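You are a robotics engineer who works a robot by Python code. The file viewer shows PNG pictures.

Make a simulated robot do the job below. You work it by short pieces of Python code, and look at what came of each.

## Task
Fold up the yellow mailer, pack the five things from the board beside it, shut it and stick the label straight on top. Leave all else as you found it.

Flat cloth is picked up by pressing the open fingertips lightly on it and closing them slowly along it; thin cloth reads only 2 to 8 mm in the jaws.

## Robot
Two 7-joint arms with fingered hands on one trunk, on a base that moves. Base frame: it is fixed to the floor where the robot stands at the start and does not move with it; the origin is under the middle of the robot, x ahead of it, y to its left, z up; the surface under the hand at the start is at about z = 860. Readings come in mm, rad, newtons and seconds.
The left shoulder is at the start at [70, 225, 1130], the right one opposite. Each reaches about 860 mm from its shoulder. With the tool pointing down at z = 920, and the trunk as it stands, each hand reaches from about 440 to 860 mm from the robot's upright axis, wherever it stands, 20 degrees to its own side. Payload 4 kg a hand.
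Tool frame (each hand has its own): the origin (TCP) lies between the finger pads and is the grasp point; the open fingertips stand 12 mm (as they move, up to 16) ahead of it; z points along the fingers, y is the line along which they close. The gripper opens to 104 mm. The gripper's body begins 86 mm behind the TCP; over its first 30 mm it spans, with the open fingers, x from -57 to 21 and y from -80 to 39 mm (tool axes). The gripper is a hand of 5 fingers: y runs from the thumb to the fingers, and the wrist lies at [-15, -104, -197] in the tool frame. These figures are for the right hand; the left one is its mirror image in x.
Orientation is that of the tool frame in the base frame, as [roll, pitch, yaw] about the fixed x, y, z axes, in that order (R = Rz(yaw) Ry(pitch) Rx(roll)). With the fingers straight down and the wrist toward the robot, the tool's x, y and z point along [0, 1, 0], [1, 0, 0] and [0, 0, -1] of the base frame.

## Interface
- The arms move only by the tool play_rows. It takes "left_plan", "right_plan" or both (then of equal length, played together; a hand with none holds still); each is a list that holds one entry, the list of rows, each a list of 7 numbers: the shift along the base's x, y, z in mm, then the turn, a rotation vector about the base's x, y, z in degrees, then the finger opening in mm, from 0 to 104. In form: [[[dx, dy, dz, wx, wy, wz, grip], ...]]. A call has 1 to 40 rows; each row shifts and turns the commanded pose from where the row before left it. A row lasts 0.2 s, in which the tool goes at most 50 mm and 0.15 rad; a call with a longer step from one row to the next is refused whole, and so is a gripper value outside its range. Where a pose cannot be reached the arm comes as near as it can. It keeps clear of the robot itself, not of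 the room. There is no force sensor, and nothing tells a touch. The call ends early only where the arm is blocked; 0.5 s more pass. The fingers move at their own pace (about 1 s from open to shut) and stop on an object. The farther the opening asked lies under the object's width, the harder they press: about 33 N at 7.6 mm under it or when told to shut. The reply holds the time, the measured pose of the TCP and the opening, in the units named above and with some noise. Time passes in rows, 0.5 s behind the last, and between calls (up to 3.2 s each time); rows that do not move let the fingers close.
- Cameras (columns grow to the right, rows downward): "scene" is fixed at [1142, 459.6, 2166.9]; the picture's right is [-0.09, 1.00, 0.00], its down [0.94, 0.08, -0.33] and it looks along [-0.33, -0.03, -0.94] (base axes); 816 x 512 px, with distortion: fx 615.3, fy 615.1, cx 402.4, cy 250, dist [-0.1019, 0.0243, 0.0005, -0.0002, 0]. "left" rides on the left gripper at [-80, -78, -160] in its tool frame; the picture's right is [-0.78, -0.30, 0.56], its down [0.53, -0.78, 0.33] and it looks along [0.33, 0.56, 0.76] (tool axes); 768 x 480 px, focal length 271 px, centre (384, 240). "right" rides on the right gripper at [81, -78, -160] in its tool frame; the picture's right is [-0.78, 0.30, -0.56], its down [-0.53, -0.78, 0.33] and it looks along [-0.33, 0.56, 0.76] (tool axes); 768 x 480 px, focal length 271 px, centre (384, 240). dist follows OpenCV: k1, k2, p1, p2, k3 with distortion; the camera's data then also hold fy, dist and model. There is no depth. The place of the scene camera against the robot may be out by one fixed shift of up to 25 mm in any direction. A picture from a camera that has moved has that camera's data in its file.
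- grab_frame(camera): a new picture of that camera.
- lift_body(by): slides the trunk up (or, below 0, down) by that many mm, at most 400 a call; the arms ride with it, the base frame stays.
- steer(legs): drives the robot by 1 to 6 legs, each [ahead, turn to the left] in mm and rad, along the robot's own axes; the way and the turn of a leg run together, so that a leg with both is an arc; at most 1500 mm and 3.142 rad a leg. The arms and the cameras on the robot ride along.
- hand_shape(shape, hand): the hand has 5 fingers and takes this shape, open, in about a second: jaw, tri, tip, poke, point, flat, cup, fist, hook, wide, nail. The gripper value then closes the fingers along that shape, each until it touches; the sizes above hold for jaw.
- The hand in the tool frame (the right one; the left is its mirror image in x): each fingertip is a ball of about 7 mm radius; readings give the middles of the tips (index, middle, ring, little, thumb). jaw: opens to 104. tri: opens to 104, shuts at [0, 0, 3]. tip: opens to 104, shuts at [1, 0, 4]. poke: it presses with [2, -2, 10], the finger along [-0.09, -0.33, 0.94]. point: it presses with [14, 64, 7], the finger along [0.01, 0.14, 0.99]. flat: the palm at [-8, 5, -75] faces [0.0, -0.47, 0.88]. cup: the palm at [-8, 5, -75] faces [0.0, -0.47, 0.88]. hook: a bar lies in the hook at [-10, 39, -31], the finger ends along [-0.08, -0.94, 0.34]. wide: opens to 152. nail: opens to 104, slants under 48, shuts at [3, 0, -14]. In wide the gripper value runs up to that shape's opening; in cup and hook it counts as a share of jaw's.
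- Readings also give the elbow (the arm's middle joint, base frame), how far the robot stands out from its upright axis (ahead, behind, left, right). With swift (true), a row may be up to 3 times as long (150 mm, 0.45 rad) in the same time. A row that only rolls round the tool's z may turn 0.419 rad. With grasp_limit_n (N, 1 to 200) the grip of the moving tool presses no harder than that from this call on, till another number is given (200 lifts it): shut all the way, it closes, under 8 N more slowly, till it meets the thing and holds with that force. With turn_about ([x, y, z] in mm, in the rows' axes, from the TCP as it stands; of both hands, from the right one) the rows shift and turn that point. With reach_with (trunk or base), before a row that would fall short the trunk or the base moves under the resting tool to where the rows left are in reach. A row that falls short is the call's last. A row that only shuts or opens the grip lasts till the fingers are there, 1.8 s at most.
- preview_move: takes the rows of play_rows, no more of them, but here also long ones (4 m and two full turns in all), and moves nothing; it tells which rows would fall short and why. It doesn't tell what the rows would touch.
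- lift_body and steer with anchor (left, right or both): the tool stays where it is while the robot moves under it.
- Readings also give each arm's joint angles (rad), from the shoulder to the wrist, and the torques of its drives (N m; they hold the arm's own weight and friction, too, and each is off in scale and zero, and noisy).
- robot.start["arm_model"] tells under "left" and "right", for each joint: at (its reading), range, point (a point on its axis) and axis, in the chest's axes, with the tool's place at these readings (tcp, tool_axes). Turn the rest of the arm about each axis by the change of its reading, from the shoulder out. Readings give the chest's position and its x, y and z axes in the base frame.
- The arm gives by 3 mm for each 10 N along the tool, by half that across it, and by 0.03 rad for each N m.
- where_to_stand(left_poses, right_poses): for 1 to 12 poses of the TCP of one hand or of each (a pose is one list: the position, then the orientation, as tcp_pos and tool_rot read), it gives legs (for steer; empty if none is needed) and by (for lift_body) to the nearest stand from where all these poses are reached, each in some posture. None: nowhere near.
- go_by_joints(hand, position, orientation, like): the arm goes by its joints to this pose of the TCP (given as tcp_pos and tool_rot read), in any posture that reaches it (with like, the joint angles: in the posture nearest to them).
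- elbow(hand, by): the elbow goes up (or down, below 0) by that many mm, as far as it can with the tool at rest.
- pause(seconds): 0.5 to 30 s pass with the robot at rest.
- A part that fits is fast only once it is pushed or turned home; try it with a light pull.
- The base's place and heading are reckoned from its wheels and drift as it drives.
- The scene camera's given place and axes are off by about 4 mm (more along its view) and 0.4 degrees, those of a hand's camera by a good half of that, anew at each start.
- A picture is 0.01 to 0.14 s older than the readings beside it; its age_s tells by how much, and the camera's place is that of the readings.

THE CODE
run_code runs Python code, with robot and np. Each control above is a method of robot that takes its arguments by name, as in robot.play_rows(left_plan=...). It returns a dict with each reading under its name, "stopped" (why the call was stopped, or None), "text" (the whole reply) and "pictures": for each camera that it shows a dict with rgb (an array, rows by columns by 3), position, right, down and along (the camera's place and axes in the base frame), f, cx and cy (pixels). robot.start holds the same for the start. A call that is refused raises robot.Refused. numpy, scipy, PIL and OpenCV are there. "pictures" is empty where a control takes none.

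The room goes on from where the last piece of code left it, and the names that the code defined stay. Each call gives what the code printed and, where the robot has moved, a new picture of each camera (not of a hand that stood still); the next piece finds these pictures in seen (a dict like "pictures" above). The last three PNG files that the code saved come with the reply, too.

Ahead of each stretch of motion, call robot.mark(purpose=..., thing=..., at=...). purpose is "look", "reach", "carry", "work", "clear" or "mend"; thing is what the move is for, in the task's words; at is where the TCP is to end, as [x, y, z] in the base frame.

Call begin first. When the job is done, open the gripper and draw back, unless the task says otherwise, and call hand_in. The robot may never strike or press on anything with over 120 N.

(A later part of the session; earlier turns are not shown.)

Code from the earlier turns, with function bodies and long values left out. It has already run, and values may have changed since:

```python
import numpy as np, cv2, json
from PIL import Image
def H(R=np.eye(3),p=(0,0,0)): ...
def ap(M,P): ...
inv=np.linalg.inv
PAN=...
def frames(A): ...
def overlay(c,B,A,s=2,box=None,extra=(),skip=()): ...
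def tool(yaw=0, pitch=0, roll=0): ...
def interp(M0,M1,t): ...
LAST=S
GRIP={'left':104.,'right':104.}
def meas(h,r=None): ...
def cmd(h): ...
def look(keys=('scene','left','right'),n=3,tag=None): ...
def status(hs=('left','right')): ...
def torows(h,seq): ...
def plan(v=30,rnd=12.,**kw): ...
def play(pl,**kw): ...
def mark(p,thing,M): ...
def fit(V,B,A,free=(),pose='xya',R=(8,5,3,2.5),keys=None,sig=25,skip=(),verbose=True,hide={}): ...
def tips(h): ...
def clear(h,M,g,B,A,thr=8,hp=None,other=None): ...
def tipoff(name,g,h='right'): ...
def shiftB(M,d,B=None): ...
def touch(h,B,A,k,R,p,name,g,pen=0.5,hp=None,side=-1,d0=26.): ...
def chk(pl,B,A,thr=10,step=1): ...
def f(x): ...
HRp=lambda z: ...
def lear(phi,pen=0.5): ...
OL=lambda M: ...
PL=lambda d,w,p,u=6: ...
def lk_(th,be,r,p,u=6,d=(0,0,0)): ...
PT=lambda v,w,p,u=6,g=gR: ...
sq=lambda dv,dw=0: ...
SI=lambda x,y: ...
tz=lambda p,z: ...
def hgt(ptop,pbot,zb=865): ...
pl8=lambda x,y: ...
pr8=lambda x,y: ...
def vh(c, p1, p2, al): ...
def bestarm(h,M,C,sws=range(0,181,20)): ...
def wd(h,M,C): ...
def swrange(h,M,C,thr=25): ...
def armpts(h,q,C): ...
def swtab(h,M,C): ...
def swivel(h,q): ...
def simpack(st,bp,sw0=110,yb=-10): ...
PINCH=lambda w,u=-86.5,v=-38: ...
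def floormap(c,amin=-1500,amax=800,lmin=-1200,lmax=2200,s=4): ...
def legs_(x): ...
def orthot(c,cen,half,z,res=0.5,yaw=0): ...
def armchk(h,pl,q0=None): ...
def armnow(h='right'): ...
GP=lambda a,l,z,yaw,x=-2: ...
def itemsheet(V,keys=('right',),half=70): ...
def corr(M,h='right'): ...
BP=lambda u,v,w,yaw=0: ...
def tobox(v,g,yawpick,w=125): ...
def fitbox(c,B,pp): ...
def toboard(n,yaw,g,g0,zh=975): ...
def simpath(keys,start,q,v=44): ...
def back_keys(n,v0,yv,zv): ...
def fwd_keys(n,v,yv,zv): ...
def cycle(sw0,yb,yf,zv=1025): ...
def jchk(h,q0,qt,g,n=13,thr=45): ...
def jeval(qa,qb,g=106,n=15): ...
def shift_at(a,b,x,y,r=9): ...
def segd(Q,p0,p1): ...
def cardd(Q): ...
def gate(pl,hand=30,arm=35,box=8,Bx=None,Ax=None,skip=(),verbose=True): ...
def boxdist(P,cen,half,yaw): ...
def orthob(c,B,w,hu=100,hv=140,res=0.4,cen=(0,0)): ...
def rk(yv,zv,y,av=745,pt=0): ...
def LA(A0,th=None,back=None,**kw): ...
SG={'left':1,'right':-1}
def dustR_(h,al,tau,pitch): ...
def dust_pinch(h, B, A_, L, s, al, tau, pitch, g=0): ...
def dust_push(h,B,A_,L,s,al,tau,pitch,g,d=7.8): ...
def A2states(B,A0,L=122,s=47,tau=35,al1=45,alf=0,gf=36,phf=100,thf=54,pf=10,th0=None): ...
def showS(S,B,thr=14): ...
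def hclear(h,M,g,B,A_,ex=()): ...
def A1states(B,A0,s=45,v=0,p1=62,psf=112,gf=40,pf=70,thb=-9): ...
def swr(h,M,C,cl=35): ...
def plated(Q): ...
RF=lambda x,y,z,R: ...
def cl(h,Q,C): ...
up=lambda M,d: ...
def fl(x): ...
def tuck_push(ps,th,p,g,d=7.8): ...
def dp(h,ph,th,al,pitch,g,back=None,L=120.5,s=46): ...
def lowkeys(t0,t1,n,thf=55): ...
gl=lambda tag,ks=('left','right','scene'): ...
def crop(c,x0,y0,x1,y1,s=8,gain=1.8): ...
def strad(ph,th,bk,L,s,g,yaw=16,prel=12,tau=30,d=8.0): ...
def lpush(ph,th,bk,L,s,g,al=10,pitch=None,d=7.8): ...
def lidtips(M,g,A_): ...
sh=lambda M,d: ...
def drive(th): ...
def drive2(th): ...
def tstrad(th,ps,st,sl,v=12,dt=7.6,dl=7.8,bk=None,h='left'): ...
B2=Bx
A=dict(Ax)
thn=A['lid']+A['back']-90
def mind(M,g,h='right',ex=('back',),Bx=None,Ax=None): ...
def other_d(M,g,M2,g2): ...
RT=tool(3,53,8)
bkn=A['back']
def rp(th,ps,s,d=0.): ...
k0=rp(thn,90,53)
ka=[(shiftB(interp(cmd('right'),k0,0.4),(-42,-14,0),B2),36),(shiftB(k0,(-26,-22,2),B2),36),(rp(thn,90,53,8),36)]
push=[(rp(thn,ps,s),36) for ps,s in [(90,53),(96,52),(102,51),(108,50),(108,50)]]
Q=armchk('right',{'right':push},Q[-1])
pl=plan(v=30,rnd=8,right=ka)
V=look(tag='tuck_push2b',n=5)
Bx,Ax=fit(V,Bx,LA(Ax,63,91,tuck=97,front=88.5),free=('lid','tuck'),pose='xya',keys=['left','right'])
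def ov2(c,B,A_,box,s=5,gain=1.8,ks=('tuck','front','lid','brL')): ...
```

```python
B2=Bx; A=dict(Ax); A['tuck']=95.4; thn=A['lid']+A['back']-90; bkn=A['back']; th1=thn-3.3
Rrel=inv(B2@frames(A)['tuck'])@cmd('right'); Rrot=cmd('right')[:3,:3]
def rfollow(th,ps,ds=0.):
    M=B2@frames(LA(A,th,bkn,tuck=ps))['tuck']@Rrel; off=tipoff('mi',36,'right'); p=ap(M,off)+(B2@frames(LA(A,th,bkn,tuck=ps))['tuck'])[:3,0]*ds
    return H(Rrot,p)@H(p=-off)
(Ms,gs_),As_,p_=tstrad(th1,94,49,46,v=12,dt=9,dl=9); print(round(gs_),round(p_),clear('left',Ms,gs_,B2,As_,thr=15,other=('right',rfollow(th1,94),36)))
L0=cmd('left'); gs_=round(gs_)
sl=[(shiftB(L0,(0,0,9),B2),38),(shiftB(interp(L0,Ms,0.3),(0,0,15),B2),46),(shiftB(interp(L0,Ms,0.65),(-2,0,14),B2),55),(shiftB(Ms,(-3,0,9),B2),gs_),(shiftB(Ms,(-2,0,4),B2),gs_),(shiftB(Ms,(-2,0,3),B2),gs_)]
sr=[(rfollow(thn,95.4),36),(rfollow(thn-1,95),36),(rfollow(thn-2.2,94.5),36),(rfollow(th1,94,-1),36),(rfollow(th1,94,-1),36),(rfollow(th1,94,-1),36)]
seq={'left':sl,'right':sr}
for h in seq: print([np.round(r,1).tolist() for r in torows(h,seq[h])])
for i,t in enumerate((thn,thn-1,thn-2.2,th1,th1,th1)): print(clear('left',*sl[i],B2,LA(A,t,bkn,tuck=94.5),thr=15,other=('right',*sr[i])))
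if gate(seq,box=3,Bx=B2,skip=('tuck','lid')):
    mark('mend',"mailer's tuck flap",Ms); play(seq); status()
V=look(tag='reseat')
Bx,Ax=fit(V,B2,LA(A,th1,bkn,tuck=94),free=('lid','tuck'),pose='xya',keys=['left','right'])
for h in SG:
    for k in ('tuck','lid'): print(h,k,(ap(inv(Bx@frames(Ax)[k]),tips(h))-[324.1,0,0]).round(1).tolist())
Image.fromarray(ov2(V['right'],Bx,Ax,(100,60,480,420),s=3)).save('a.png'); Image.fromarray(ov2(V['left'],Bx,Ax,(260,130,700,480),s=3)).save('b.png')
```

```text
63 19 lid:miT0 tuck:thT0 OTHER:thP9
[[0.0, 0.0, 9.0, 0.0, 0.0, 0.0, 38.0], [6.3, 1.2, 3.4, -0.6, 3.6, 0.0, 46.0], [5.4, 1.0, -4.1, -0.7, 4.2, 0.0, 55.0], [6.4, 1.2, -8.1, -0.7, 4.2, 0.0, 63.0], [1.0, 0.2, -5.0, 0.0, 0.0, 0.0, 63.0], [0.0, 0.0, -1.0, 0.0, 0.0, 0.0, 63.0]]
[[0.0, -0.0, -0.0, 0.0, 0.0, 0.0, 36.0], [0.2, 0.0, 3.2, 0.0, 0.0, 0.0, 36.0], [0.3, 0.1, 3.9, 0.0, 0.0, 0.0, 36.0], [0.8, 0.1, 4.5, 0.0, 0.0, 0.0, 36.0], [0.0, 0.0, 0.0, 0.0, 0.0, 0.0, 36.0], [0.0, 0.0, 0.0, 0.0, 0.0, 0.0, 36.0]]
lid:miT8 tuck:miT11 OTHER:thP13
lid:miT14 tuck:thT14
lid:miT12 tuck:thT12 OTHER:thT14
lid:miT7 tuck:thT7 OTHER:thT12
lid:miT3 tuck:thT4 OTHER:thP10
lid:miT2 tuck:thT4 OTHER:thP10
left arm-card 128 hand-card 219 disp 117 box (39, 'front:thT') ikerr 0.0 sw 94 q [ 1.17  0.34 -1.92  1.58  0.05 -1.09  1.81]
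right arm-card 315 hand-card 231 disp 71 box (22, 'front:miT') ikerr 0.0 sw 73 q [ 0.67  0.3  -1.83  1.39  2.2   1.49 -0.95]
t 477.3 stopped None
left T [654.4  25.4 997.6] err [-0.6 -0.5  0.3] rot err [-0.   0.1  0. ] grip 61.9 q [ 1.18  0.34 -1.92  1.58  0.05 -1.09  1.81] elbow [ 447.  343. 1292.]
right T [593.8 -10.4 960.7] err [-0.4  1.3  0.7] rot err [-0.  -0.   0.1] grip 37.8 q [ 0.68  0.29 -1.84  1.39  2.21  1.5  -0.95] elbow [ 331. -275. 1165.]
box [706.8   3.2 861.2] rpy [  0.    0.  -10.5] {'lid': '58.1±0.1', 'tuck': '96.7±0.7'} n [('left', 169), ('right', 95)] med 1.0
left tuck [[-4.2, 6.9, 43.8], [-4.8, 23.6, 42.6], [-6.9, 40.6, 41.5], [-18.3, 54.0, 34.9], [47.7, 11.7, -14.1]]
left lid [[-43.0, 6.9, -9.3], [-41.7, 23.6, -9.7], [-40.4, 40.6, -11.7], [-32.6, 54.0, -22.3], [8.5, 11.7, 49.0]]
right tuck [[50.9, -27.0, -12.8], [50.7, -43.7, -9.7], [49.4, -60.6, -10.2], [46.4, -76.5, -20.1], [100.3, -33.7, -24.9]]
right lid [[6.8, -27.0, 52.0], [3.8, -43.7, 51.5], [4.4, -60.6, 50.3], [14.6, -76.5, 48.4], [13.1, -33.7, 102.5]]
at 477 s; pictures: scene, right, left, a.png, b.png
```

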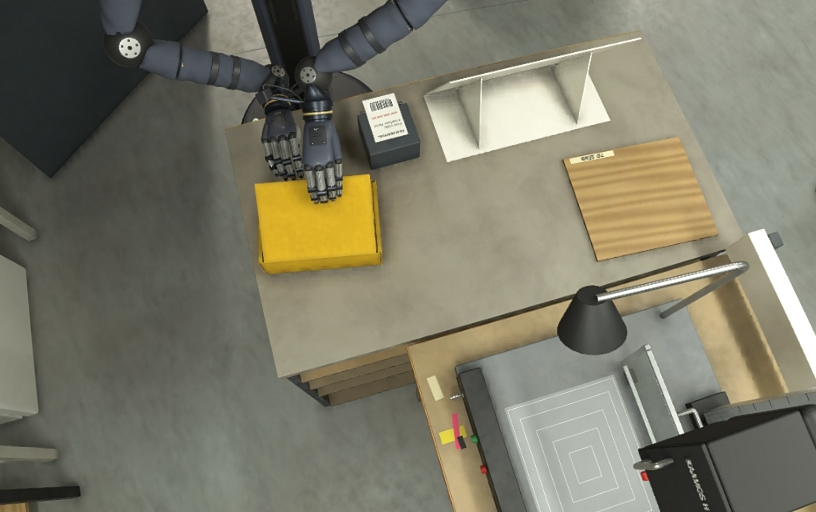

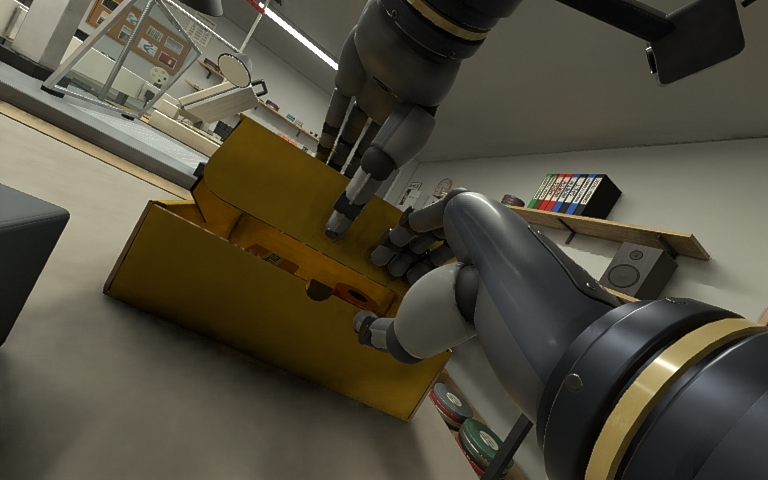

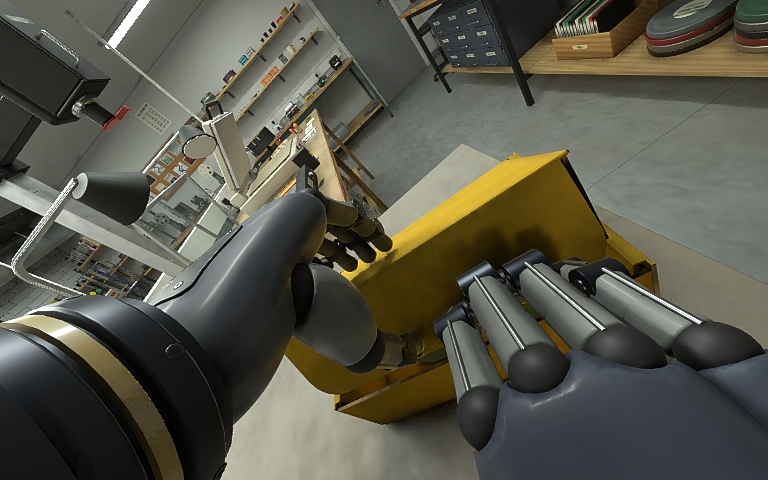

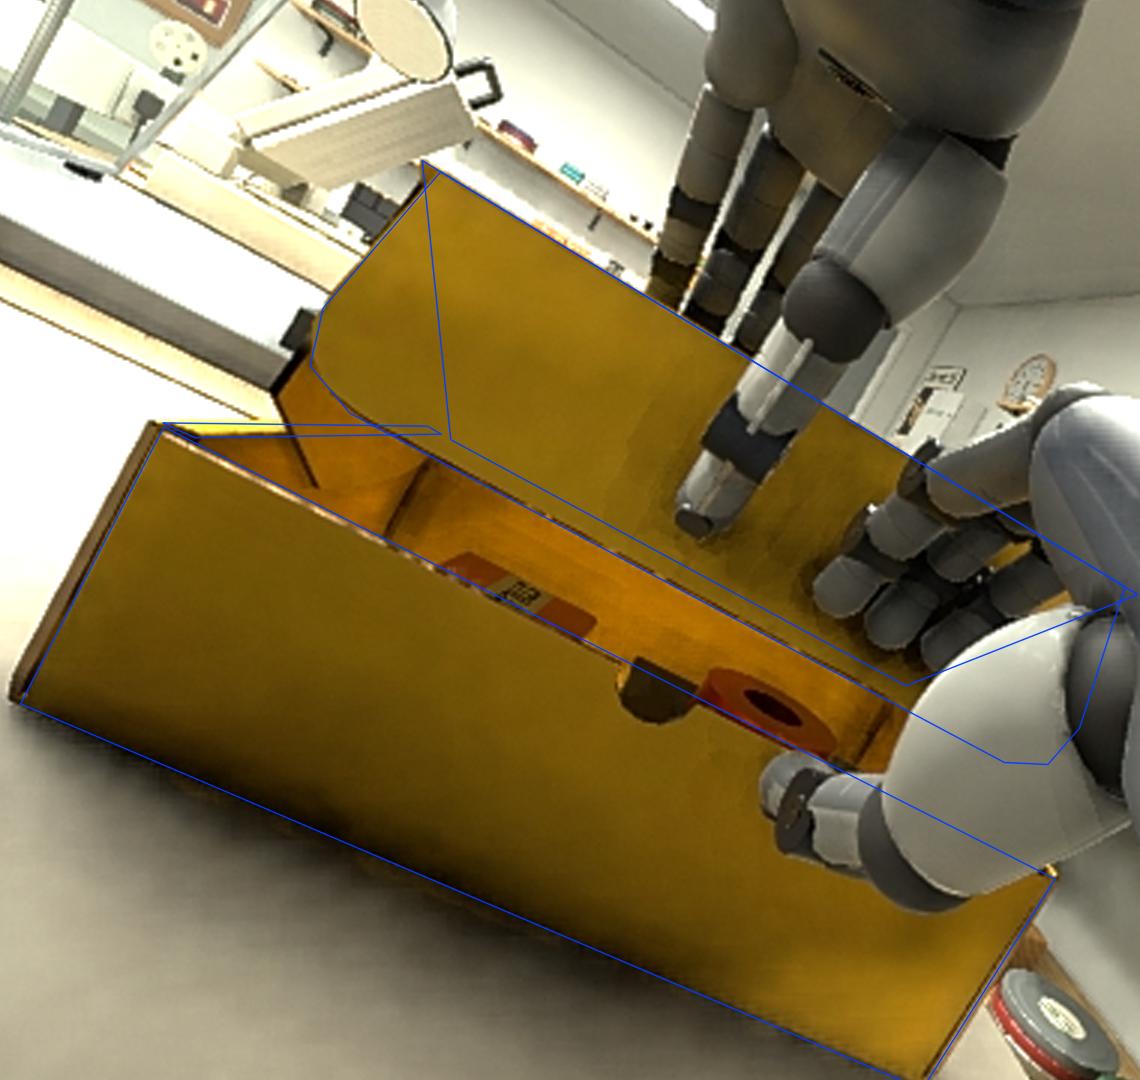

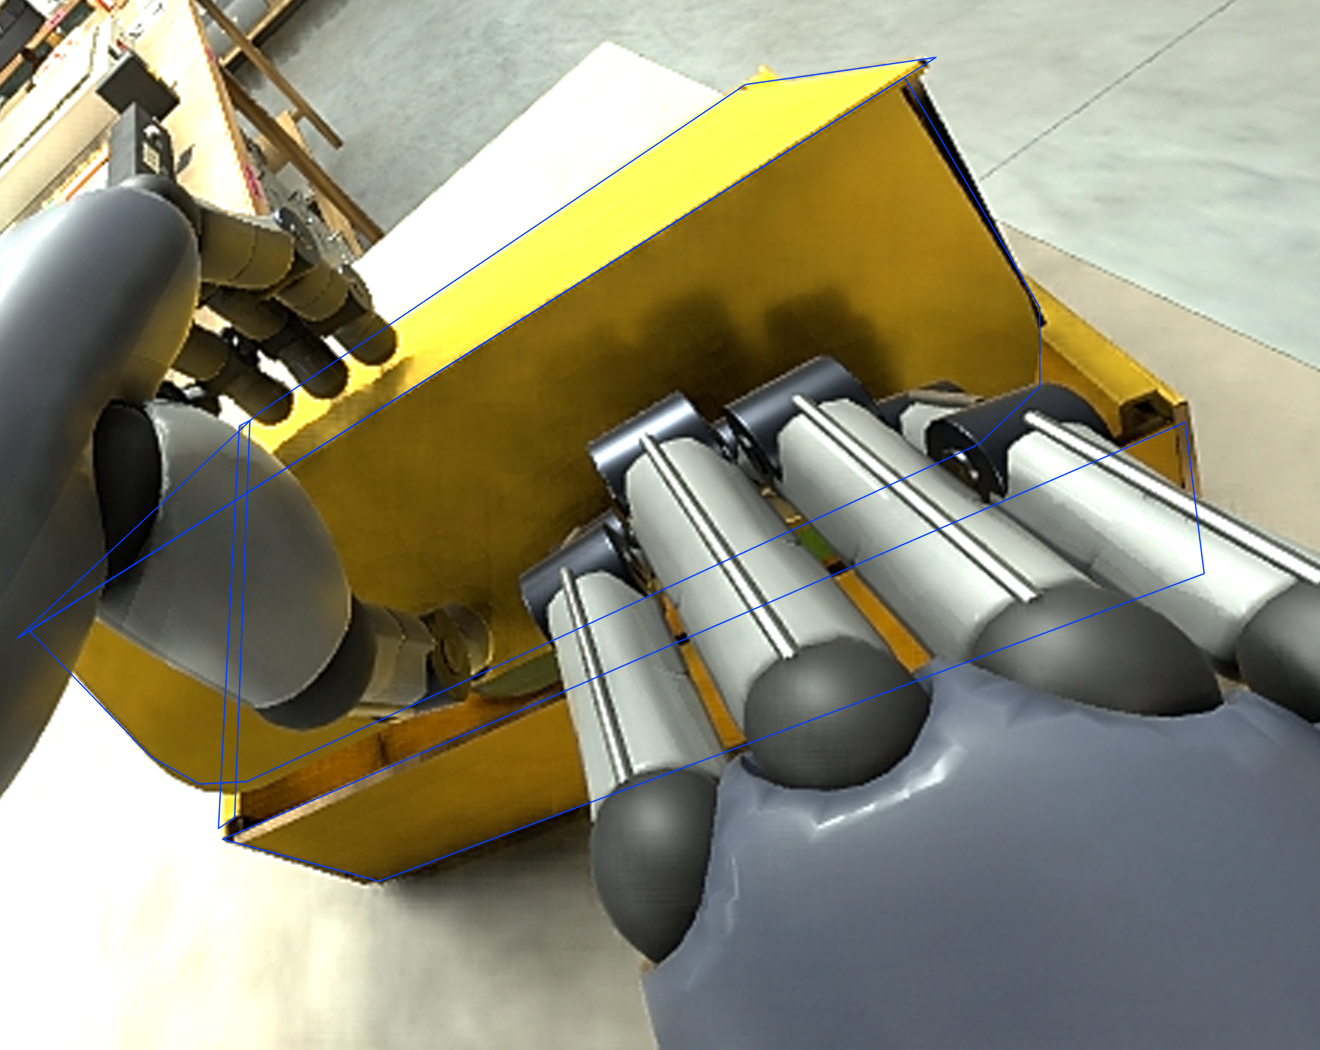

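```python
B2=Bx; A=dict(Ax); A['tuck']=94.5; thn=A['lid']+A['back']-90
dcl=(cmd('left')[:3,3]-meas('left')[:3,3])*0.7
K=[tstrad(*s_,v=11.5) for s_ in [(thn+0.3,94.5,48,43),(thn+1,99.5,46.5,42),(thn+1.7,104.5,45.3,41),(thn+2.2,109.5,44.5,40)]]
KL=[(H(p=dcl)@k[0][0],round(k[0][1])) for k in K]; print([k[1] for k in KL],GRIP['left'])
sl=KL+[KL[-1]]; print([np.round(r,1).tolist() for r in torows('left',sl)])
print(clear('left',*KL[-1],B2,K[-1][1],thr=15,other=('right',cmd('right'),36)))
mark('work',"fold the tuck flap in",KL[-1][0]); play({'left':sl}); status()
V=look(tag='squeeze2')
Bx,Ax=fit(V,B2,LA(K[-1][1],tuck=106),free=('lid','tuck'),pose='xya',keys=['left','right'])
for h in SG:
    for k in ('tuck','lid'): print(h,k,(ap(inv(Bx@frames(Ax)[k]),tips(h))-[324.1,0,0]).round(1).tolist())
print('tip',ap(frames(Ax)['tuck'],[391.4,0,0]).round(1),'wall',ap(frames(Ax)['front'],[-159.2,0,0]).round(1))
Image.fromarray(ov2(V['right'],Bx,Ax,(100,60,480,420),s=3)).save('a.png'); Image.fromarray(ov2(V['left'],Bx,Ax,(260,130,700,480),s=3)).save('b.png')
```

```text
[58, 54, 50, 46] 63
[[2.1, -0.5, -2.6, 0.3, -1.5, -0.6, 58.0], [0.7, 0.1, -1.8, 0.5, -3.2, -0.0, 54.0], [0.7, 0.1, -1.8, 0.6, -3.3, -0.0, 50.0], [0.8, 0.1, -1.3, 0.6, -3.4, -0.0, 46.0], [0.0, 0.0, 0.0, 0.0, 0.0, 0.0, 46.0]]
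lid:miT-1 tuck:thT-2 OTHER:thP4
t 478.6 stopped None
left T [656.8  24.5 990. ] err [-2.4 -0.3  0.2] rot err [ 0.   0.2 -0.2] grip 52.3 q [ 1.1   0.33 -1.96  1.55 -0.26 -1.16  1.97] elbow [ 432.  334. 1267.]
right T [593.2  -9.5 960.7] err [-1.3  2.   0.7] rot err [-0.1  0.1 -0.1] grip 37.8 q [ 0.68  0.29 -1.84  1.39  2.21  1.5  -0.95] elbow [ 331. -275. 1165.]
box [708.4   4.8 861.2] rpy [ 0.   0.  -9.7] {'lid': '58.8±0.1', 'tuck': '107.5±0.8'} n [('left', 77), ('right', 89)] med 0.94
left tuck [[7.2, 4.6, 38.9], [5.9, 21.7, 40.2], [6.4, 38.1, 35.0], [-5.0, 53.4, 28.7], [50.7, 11.8, -10.3]]
left lid [[-39.3, 4.6, -4.8], [-40.1, 21.7, -6.4], [-35.3, 38.1, -4.4], [-25.9, 53.4, -13.3], [-5.4, 11.8, 51.5]]
right tuck [[46.2, -26.6, -24.4], [46.6, -43.4, -21.6], [45.3, -60.3, -22.1], [40.4, -76.0, -31.5], [92.2, -32.9, -46.2]]
right lid [[9.4, -26.6, 51.4], [6.6, -43.4, 51.0], [7.5, -60.3, 49.8], [17.9, -76.0, 48.0], [16.4, -32.9, 101.8]]
tip [-74.6   0.   91.5] wall [-86.7   0.   74.5]
at 479 s; pictures: scene, left, a.png, b.png
```

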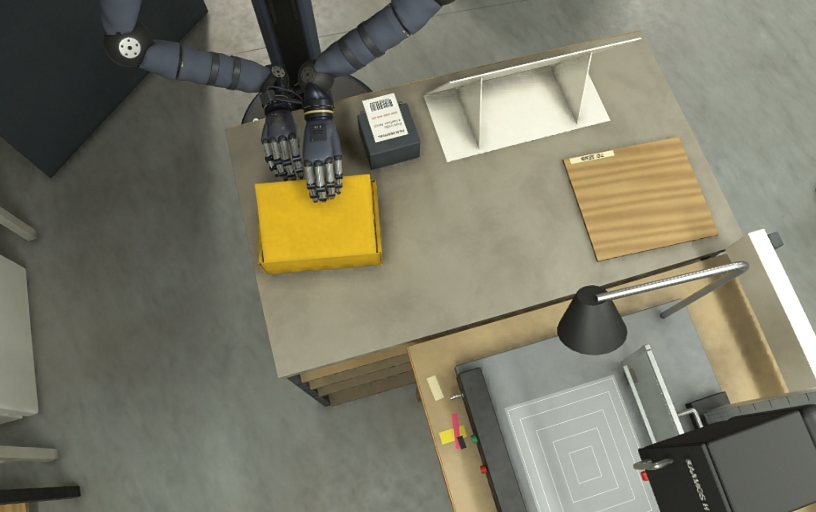

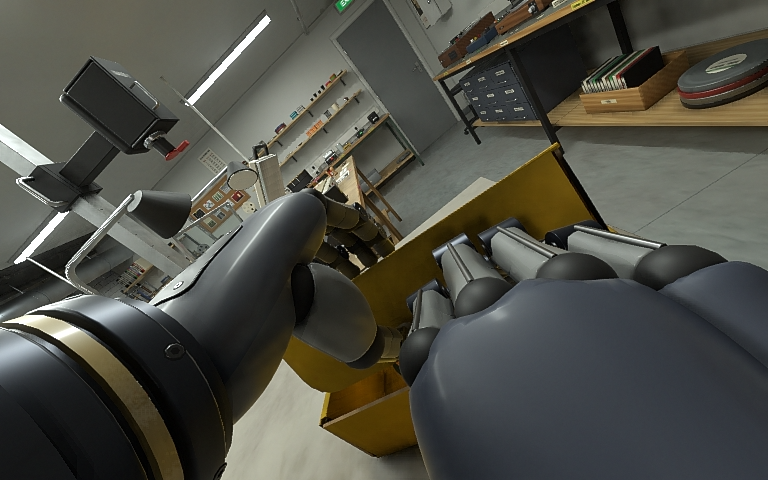

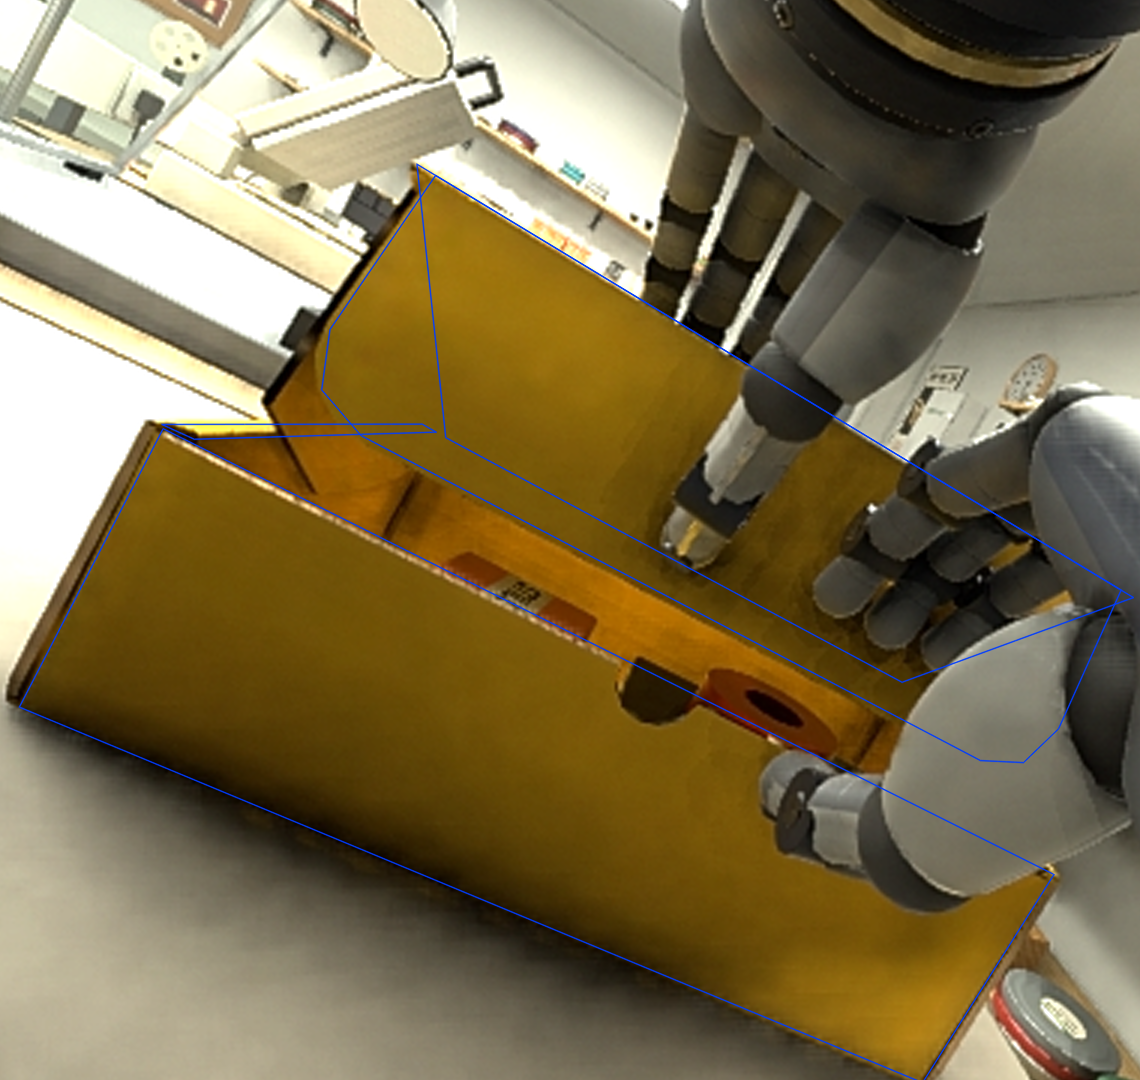

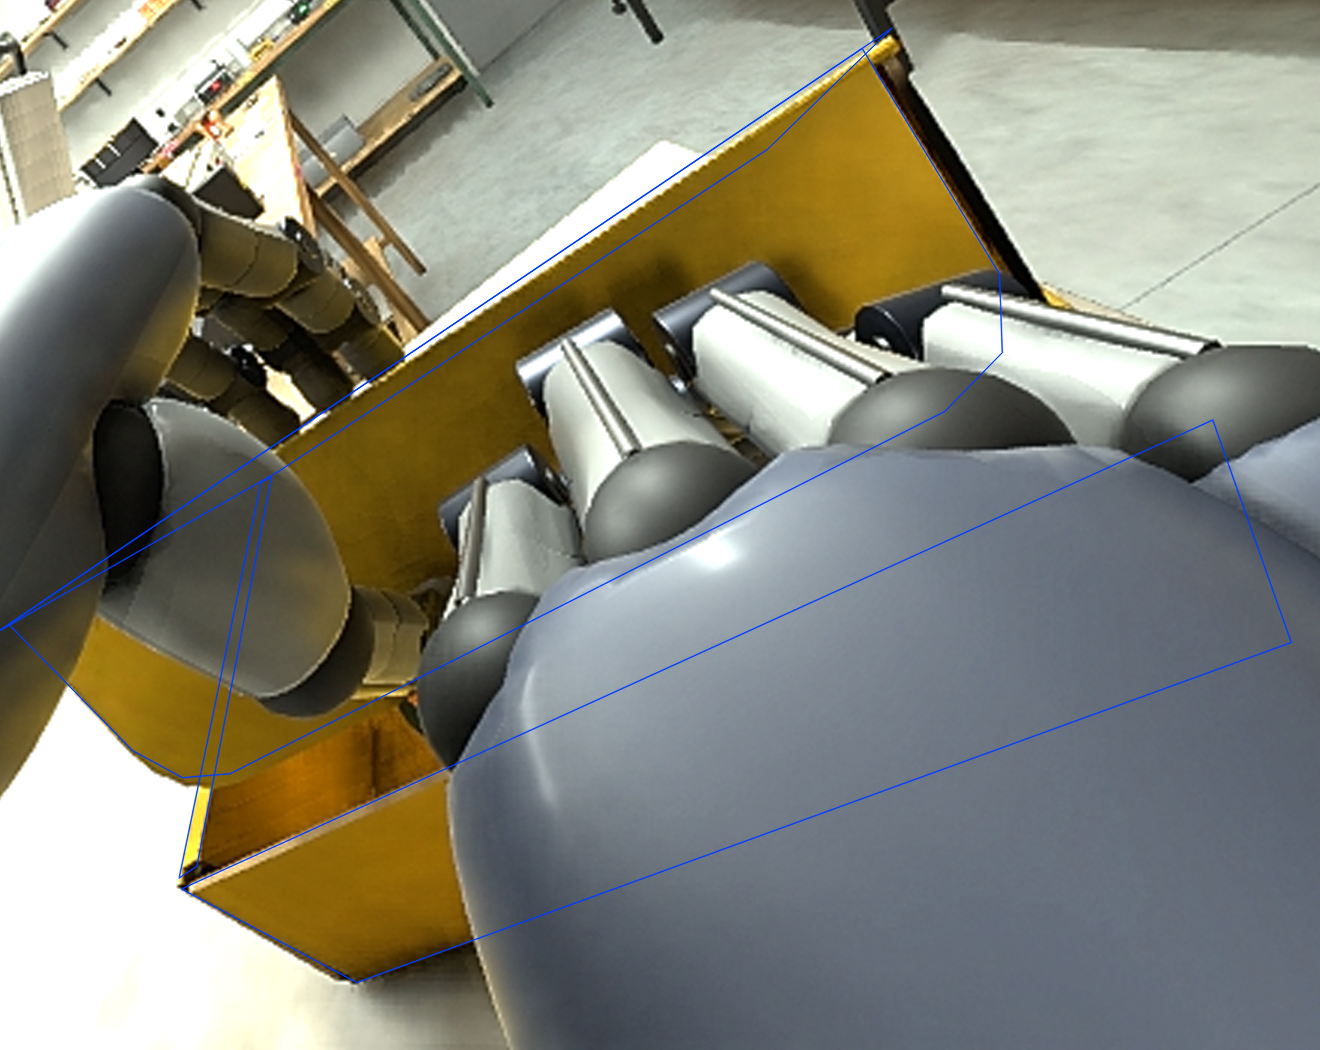

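```python
Bx,Ax=fit(V,B2,LA(A,60.5,tuck=105),free=('lid','tuck'),pose='',keys=['left','right'])
A=dict(Ax); thn=A['lid']+A['back']-90; print(thn,A['tuck'])
for k in ('tuck','lid'): print(k,(ap(inv(B2@frames(A)[k]),tips('left'))-[324.1,0,0]).round(1).tolist())
Lrel=inv(B2@frames(A)['lid'])@cmd('left'); Trel=ap(inv(B2@frames(A)['lid']),tips('left'))
for t in (67,68,69,70): 
    A_=LA(A,t); print(t,'thumb',ap(frames(A_)['lid'],Trel[4]).round(1),'tip',ap(frames(A_)['tuck'],[391.4,0,0]).round(1))
thl=[thn,thn+0.8,thn+2.5,thn+4.7,thn+6.8,69.,69.]
sl=[(B2@frames(LA(A,t))['lid']@Lrel,46) for t in thl]
R0=cmd('right'); sr=[(shiftB(R0,np.array([-38,-85,8])*f,B2),36) for f in (0.12,0.35,0.6,0.8,0.93,1,1)]
seq={'left':sl,'right':sr}
for i,t in enumerate(thl): print(clear('left',*sl[i],B2,LA(A,t),thr=12,other=('right',*sr[i])),'|',clear('right',*sr[i],B2,LA(A,t),thr=12))
if gate(seq,box=-2,Bx=B2,skip=('tuck','lid')):
    mark('work',"tuck the lid's flap in behind the front wall",sl[-1][0]); play(seq); status()
V=look(tag='lid_69')
Bx,Ax=fit(V,B2,LA(A,69),free=('lid','tuck'),pose='xya',keys=['left','right'])
print('tip',ap(frames(Ax)['tuck'],[391.4,0,0]).round(1),ap(inv(Bx),tips('left')).round(1).tolist())
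Image.fromarray(ov2(V['right'],Bx,Ax,(60,60,460,420),s=3,ks=())).save('a.png'); Image.fromarray(ov2(V['left'],Bx,Ax,(260,130,700,480),s=3,ks=())).save('b.png')
```

```text
box [706.8   3.2 861.2] rpy [  0.    0.  -10.5] {'lid': '58.6±0.1', 'tuck': '106.4±0.7'} n [('left', 80), ('right', 86)] med 1.12
59.613918578735934 106.35848175003879
tuck [[6.5, 6.0, 40.1], [5.3, 23.2, 41.1], [5.9, 39.5, 35.7], [-5.3, 54.7, 28.9], [51.1, 12.4, -8.2]]
lid [[-40.3, 6.0, -5.0], [-40.9, 23.2, -6.5], [-35.9, 39.5, -4.4], [-26.3, 54.7, -13.2], [-6.5, 12.4, 51.3]]
67 thumb [-83.2  12.4  88.6] tip [-76.9   0.   71.6]
68 thumb [-83.4  12.4  85.7] tip [-76.8   0.   68.8]
69 thumb [-83.6  12.4  82.8] tip [-76.7   0.   66. ]
70 thumb [-83.7  12.4  79.9] tip [-76.6   0.   63.2]
lid:miT-5 tuck:thT-4 | 
lid:miT-5 tuck:thT-4 OTHER:cam7 | 
lid:miT-5 tuck:thT-4 OTHER:cam2 | 
lid:miT-5 tuck:thT-4 OTHER:cam2 | 
front:thT10 lid:miT-5 tuck:thT-4 OTHER:cam6 | 
front:thT3 lid:miT-5 tuck:thT-4 OTHER:cam7 | 
front:thT3 lid:miT-5 tuck:thT-4 OTHER:cam7 | 
left arm-card 118 hand-card 208 disp 86 box (3, 'front:thT') ikerr 0.0 sw 94 q [ 0.99  0.28 -2.01  1.43 -0.53 -1.23  2.14]
right arm-card 327 hand-card 243 disp 87 box (31, 'front:thT') ikerr 0.0 sw 81 q [ 0.65  0.54 -1.91  1.63  2.12  1.58 -0.92]
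t 480.4 stopped None
left T [651.4  25.9 968.8] err [-0.8  0.3  1.6] rot err [-0.2  0.1 -0.2] grip 47.2 q [ 0.98  0.3  -2.    1.44 -0.54 -1.23  2.12] elbow [ 417.  327. 1233.]
right T [540.4 -89.  968. ] err [-0.3 -0.7  0. ] rot err [-0.1  0.1 -0.1] grip 37.8 q [ 0.66  0.54 -1.92  1.64  2.12  1.58 -0.92] elbow [ 303. -351. 1183.]
box [707.9   6.  861.2] rpy [  0.    0.  -10.1] {'lid': '67.8±0.1', 'tuck': '113.5±2.0'} n [('left', 84), ('right', 126)] med 0.91
tip [-68.4   0.   66.3] [[-32.4, 3.6, 124.5], [-31.4, 20.0, 125.0], [-36.4, 38.2, 126.1], [-45.5, 52.3, 133.8], [-80.3, 9.9, 85.9]]
at 480 s; pictures: scene, right, left, a.png, b.png
```

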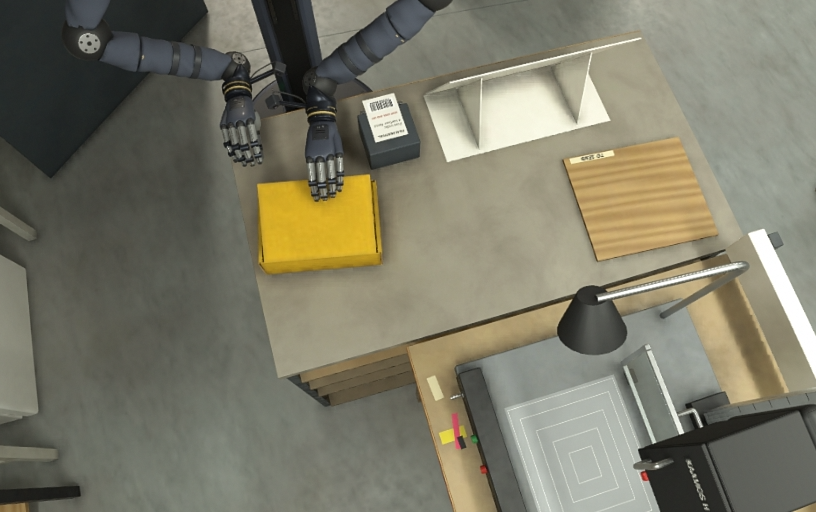

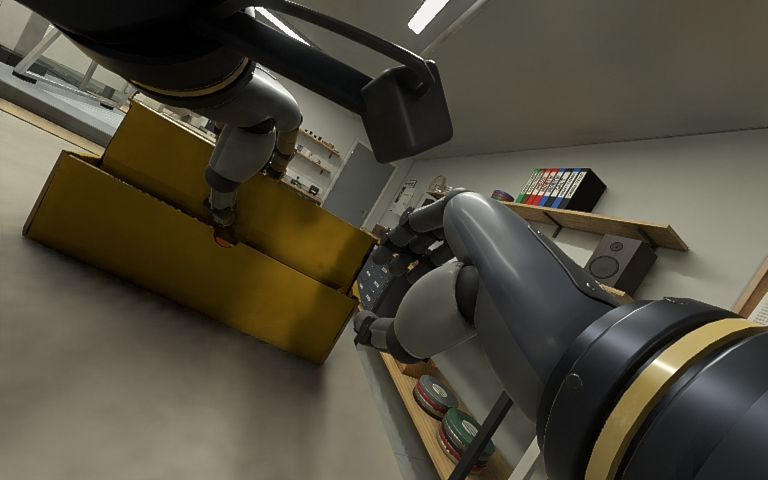

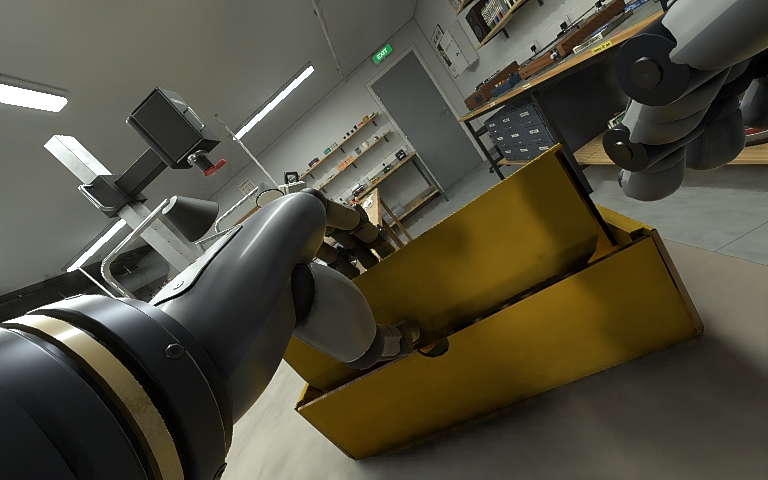

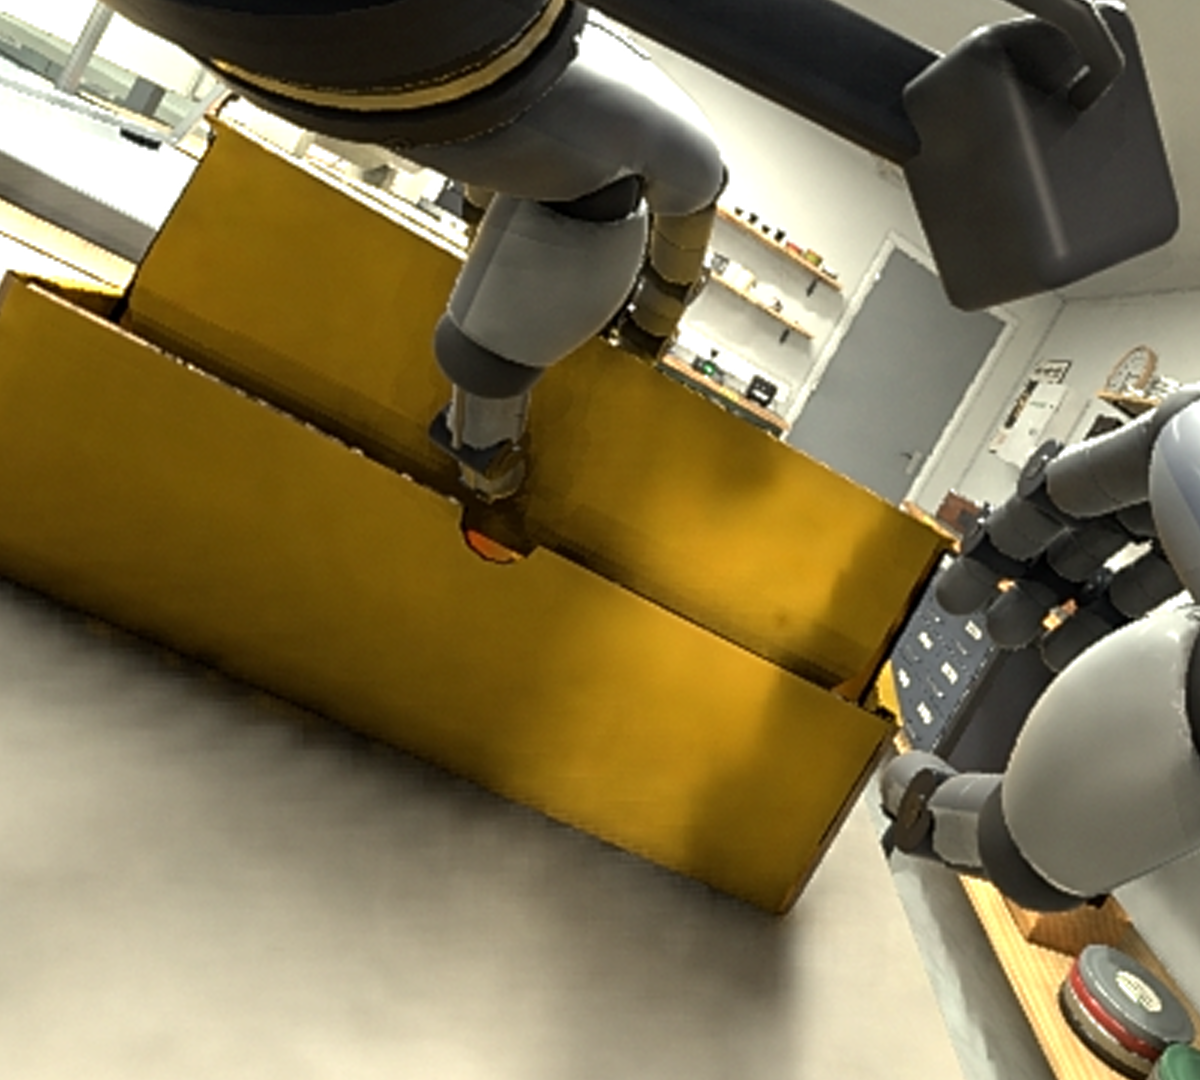

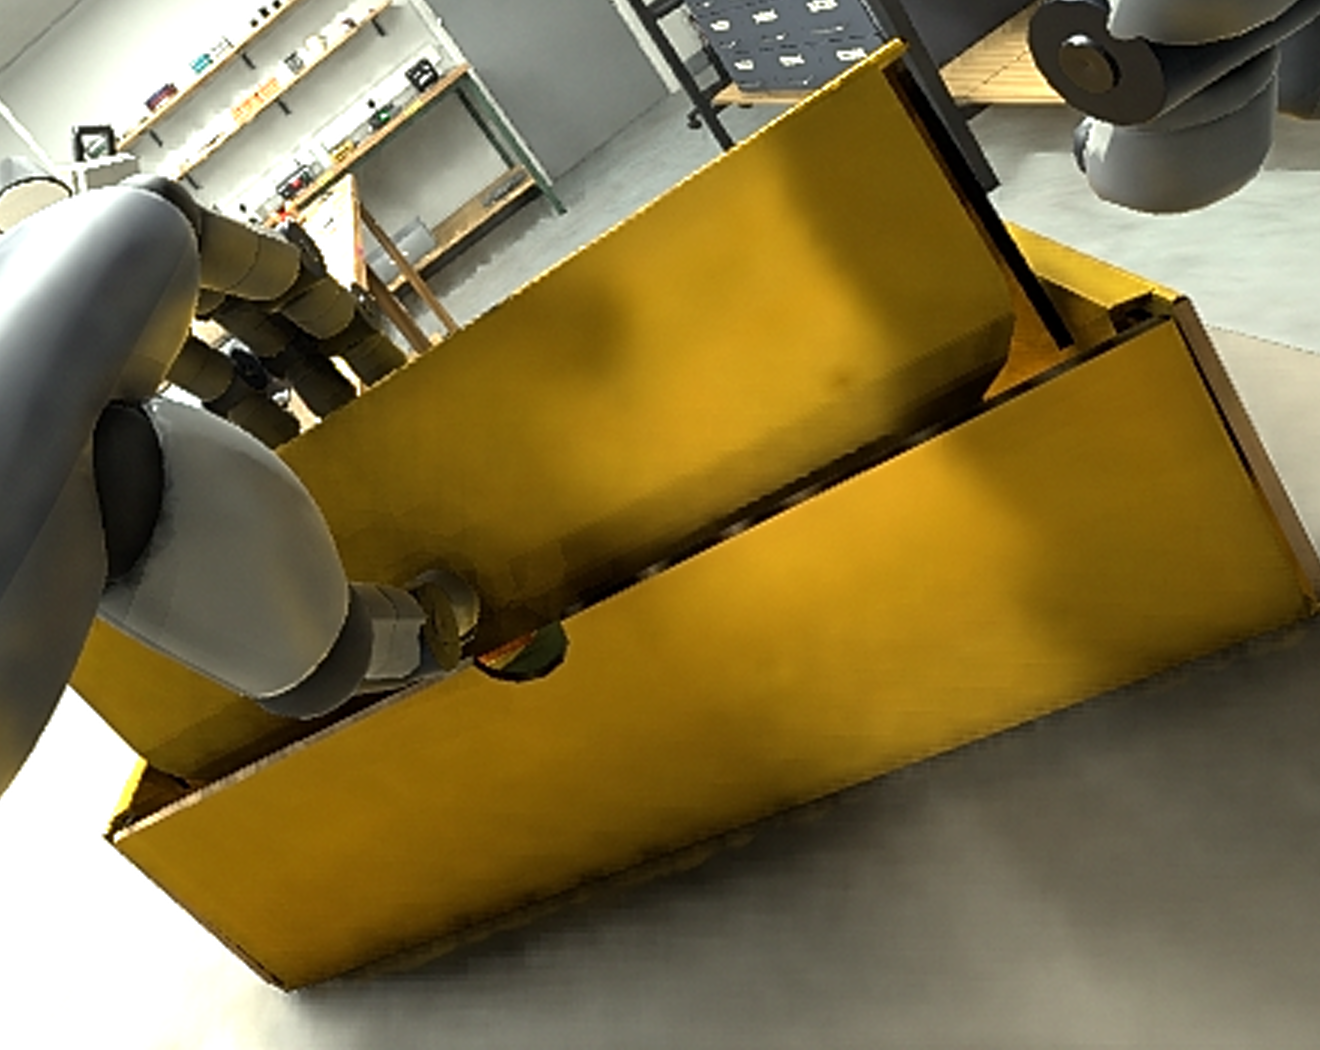

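```python
import inspect
V=look(tag='c1')
from PIL import Image
for k in V:
    im=Image.fromarray(V[k]['rgb']); im=im.resize((im.width*2,im.height*2),Image.LANCZOS); im.save(f'/tmp/c1_{k}.png')
status()
print(ap(inv(B2),tips('left')).round(1))
```

```text
t 480.4 stopped None
left T [651.4  25.9 968.8] err [-0.8  0.3  1.6] rot err [-0.2  0.1 -0.2] grip 47.2 q [ 0.98  0.3  -2.    1.44 -0.54 -1.23  2.12] elbow [ 417.  327. 1233.]
right T [540.4 -89.  968. ] err [-0.3 -0.7  0. ] rot err [-0.1  0.1 -0.1] grip 37.8 q [ 0.66  0.54 -1.92  1.64  2.12  1.58 -0.92] elbow [ 303. -351. 1183.]
[[-31.8   6.3 124.5]
 [-31.   22.7 125. ]
 [-36.1  40.9 126.1]
 [-45.2  54.9 133.8]
 [-79.8  12.3  85.9]]
at 480 s; pictures: c1_scene.png, c1_left.png, c1_right.png
```

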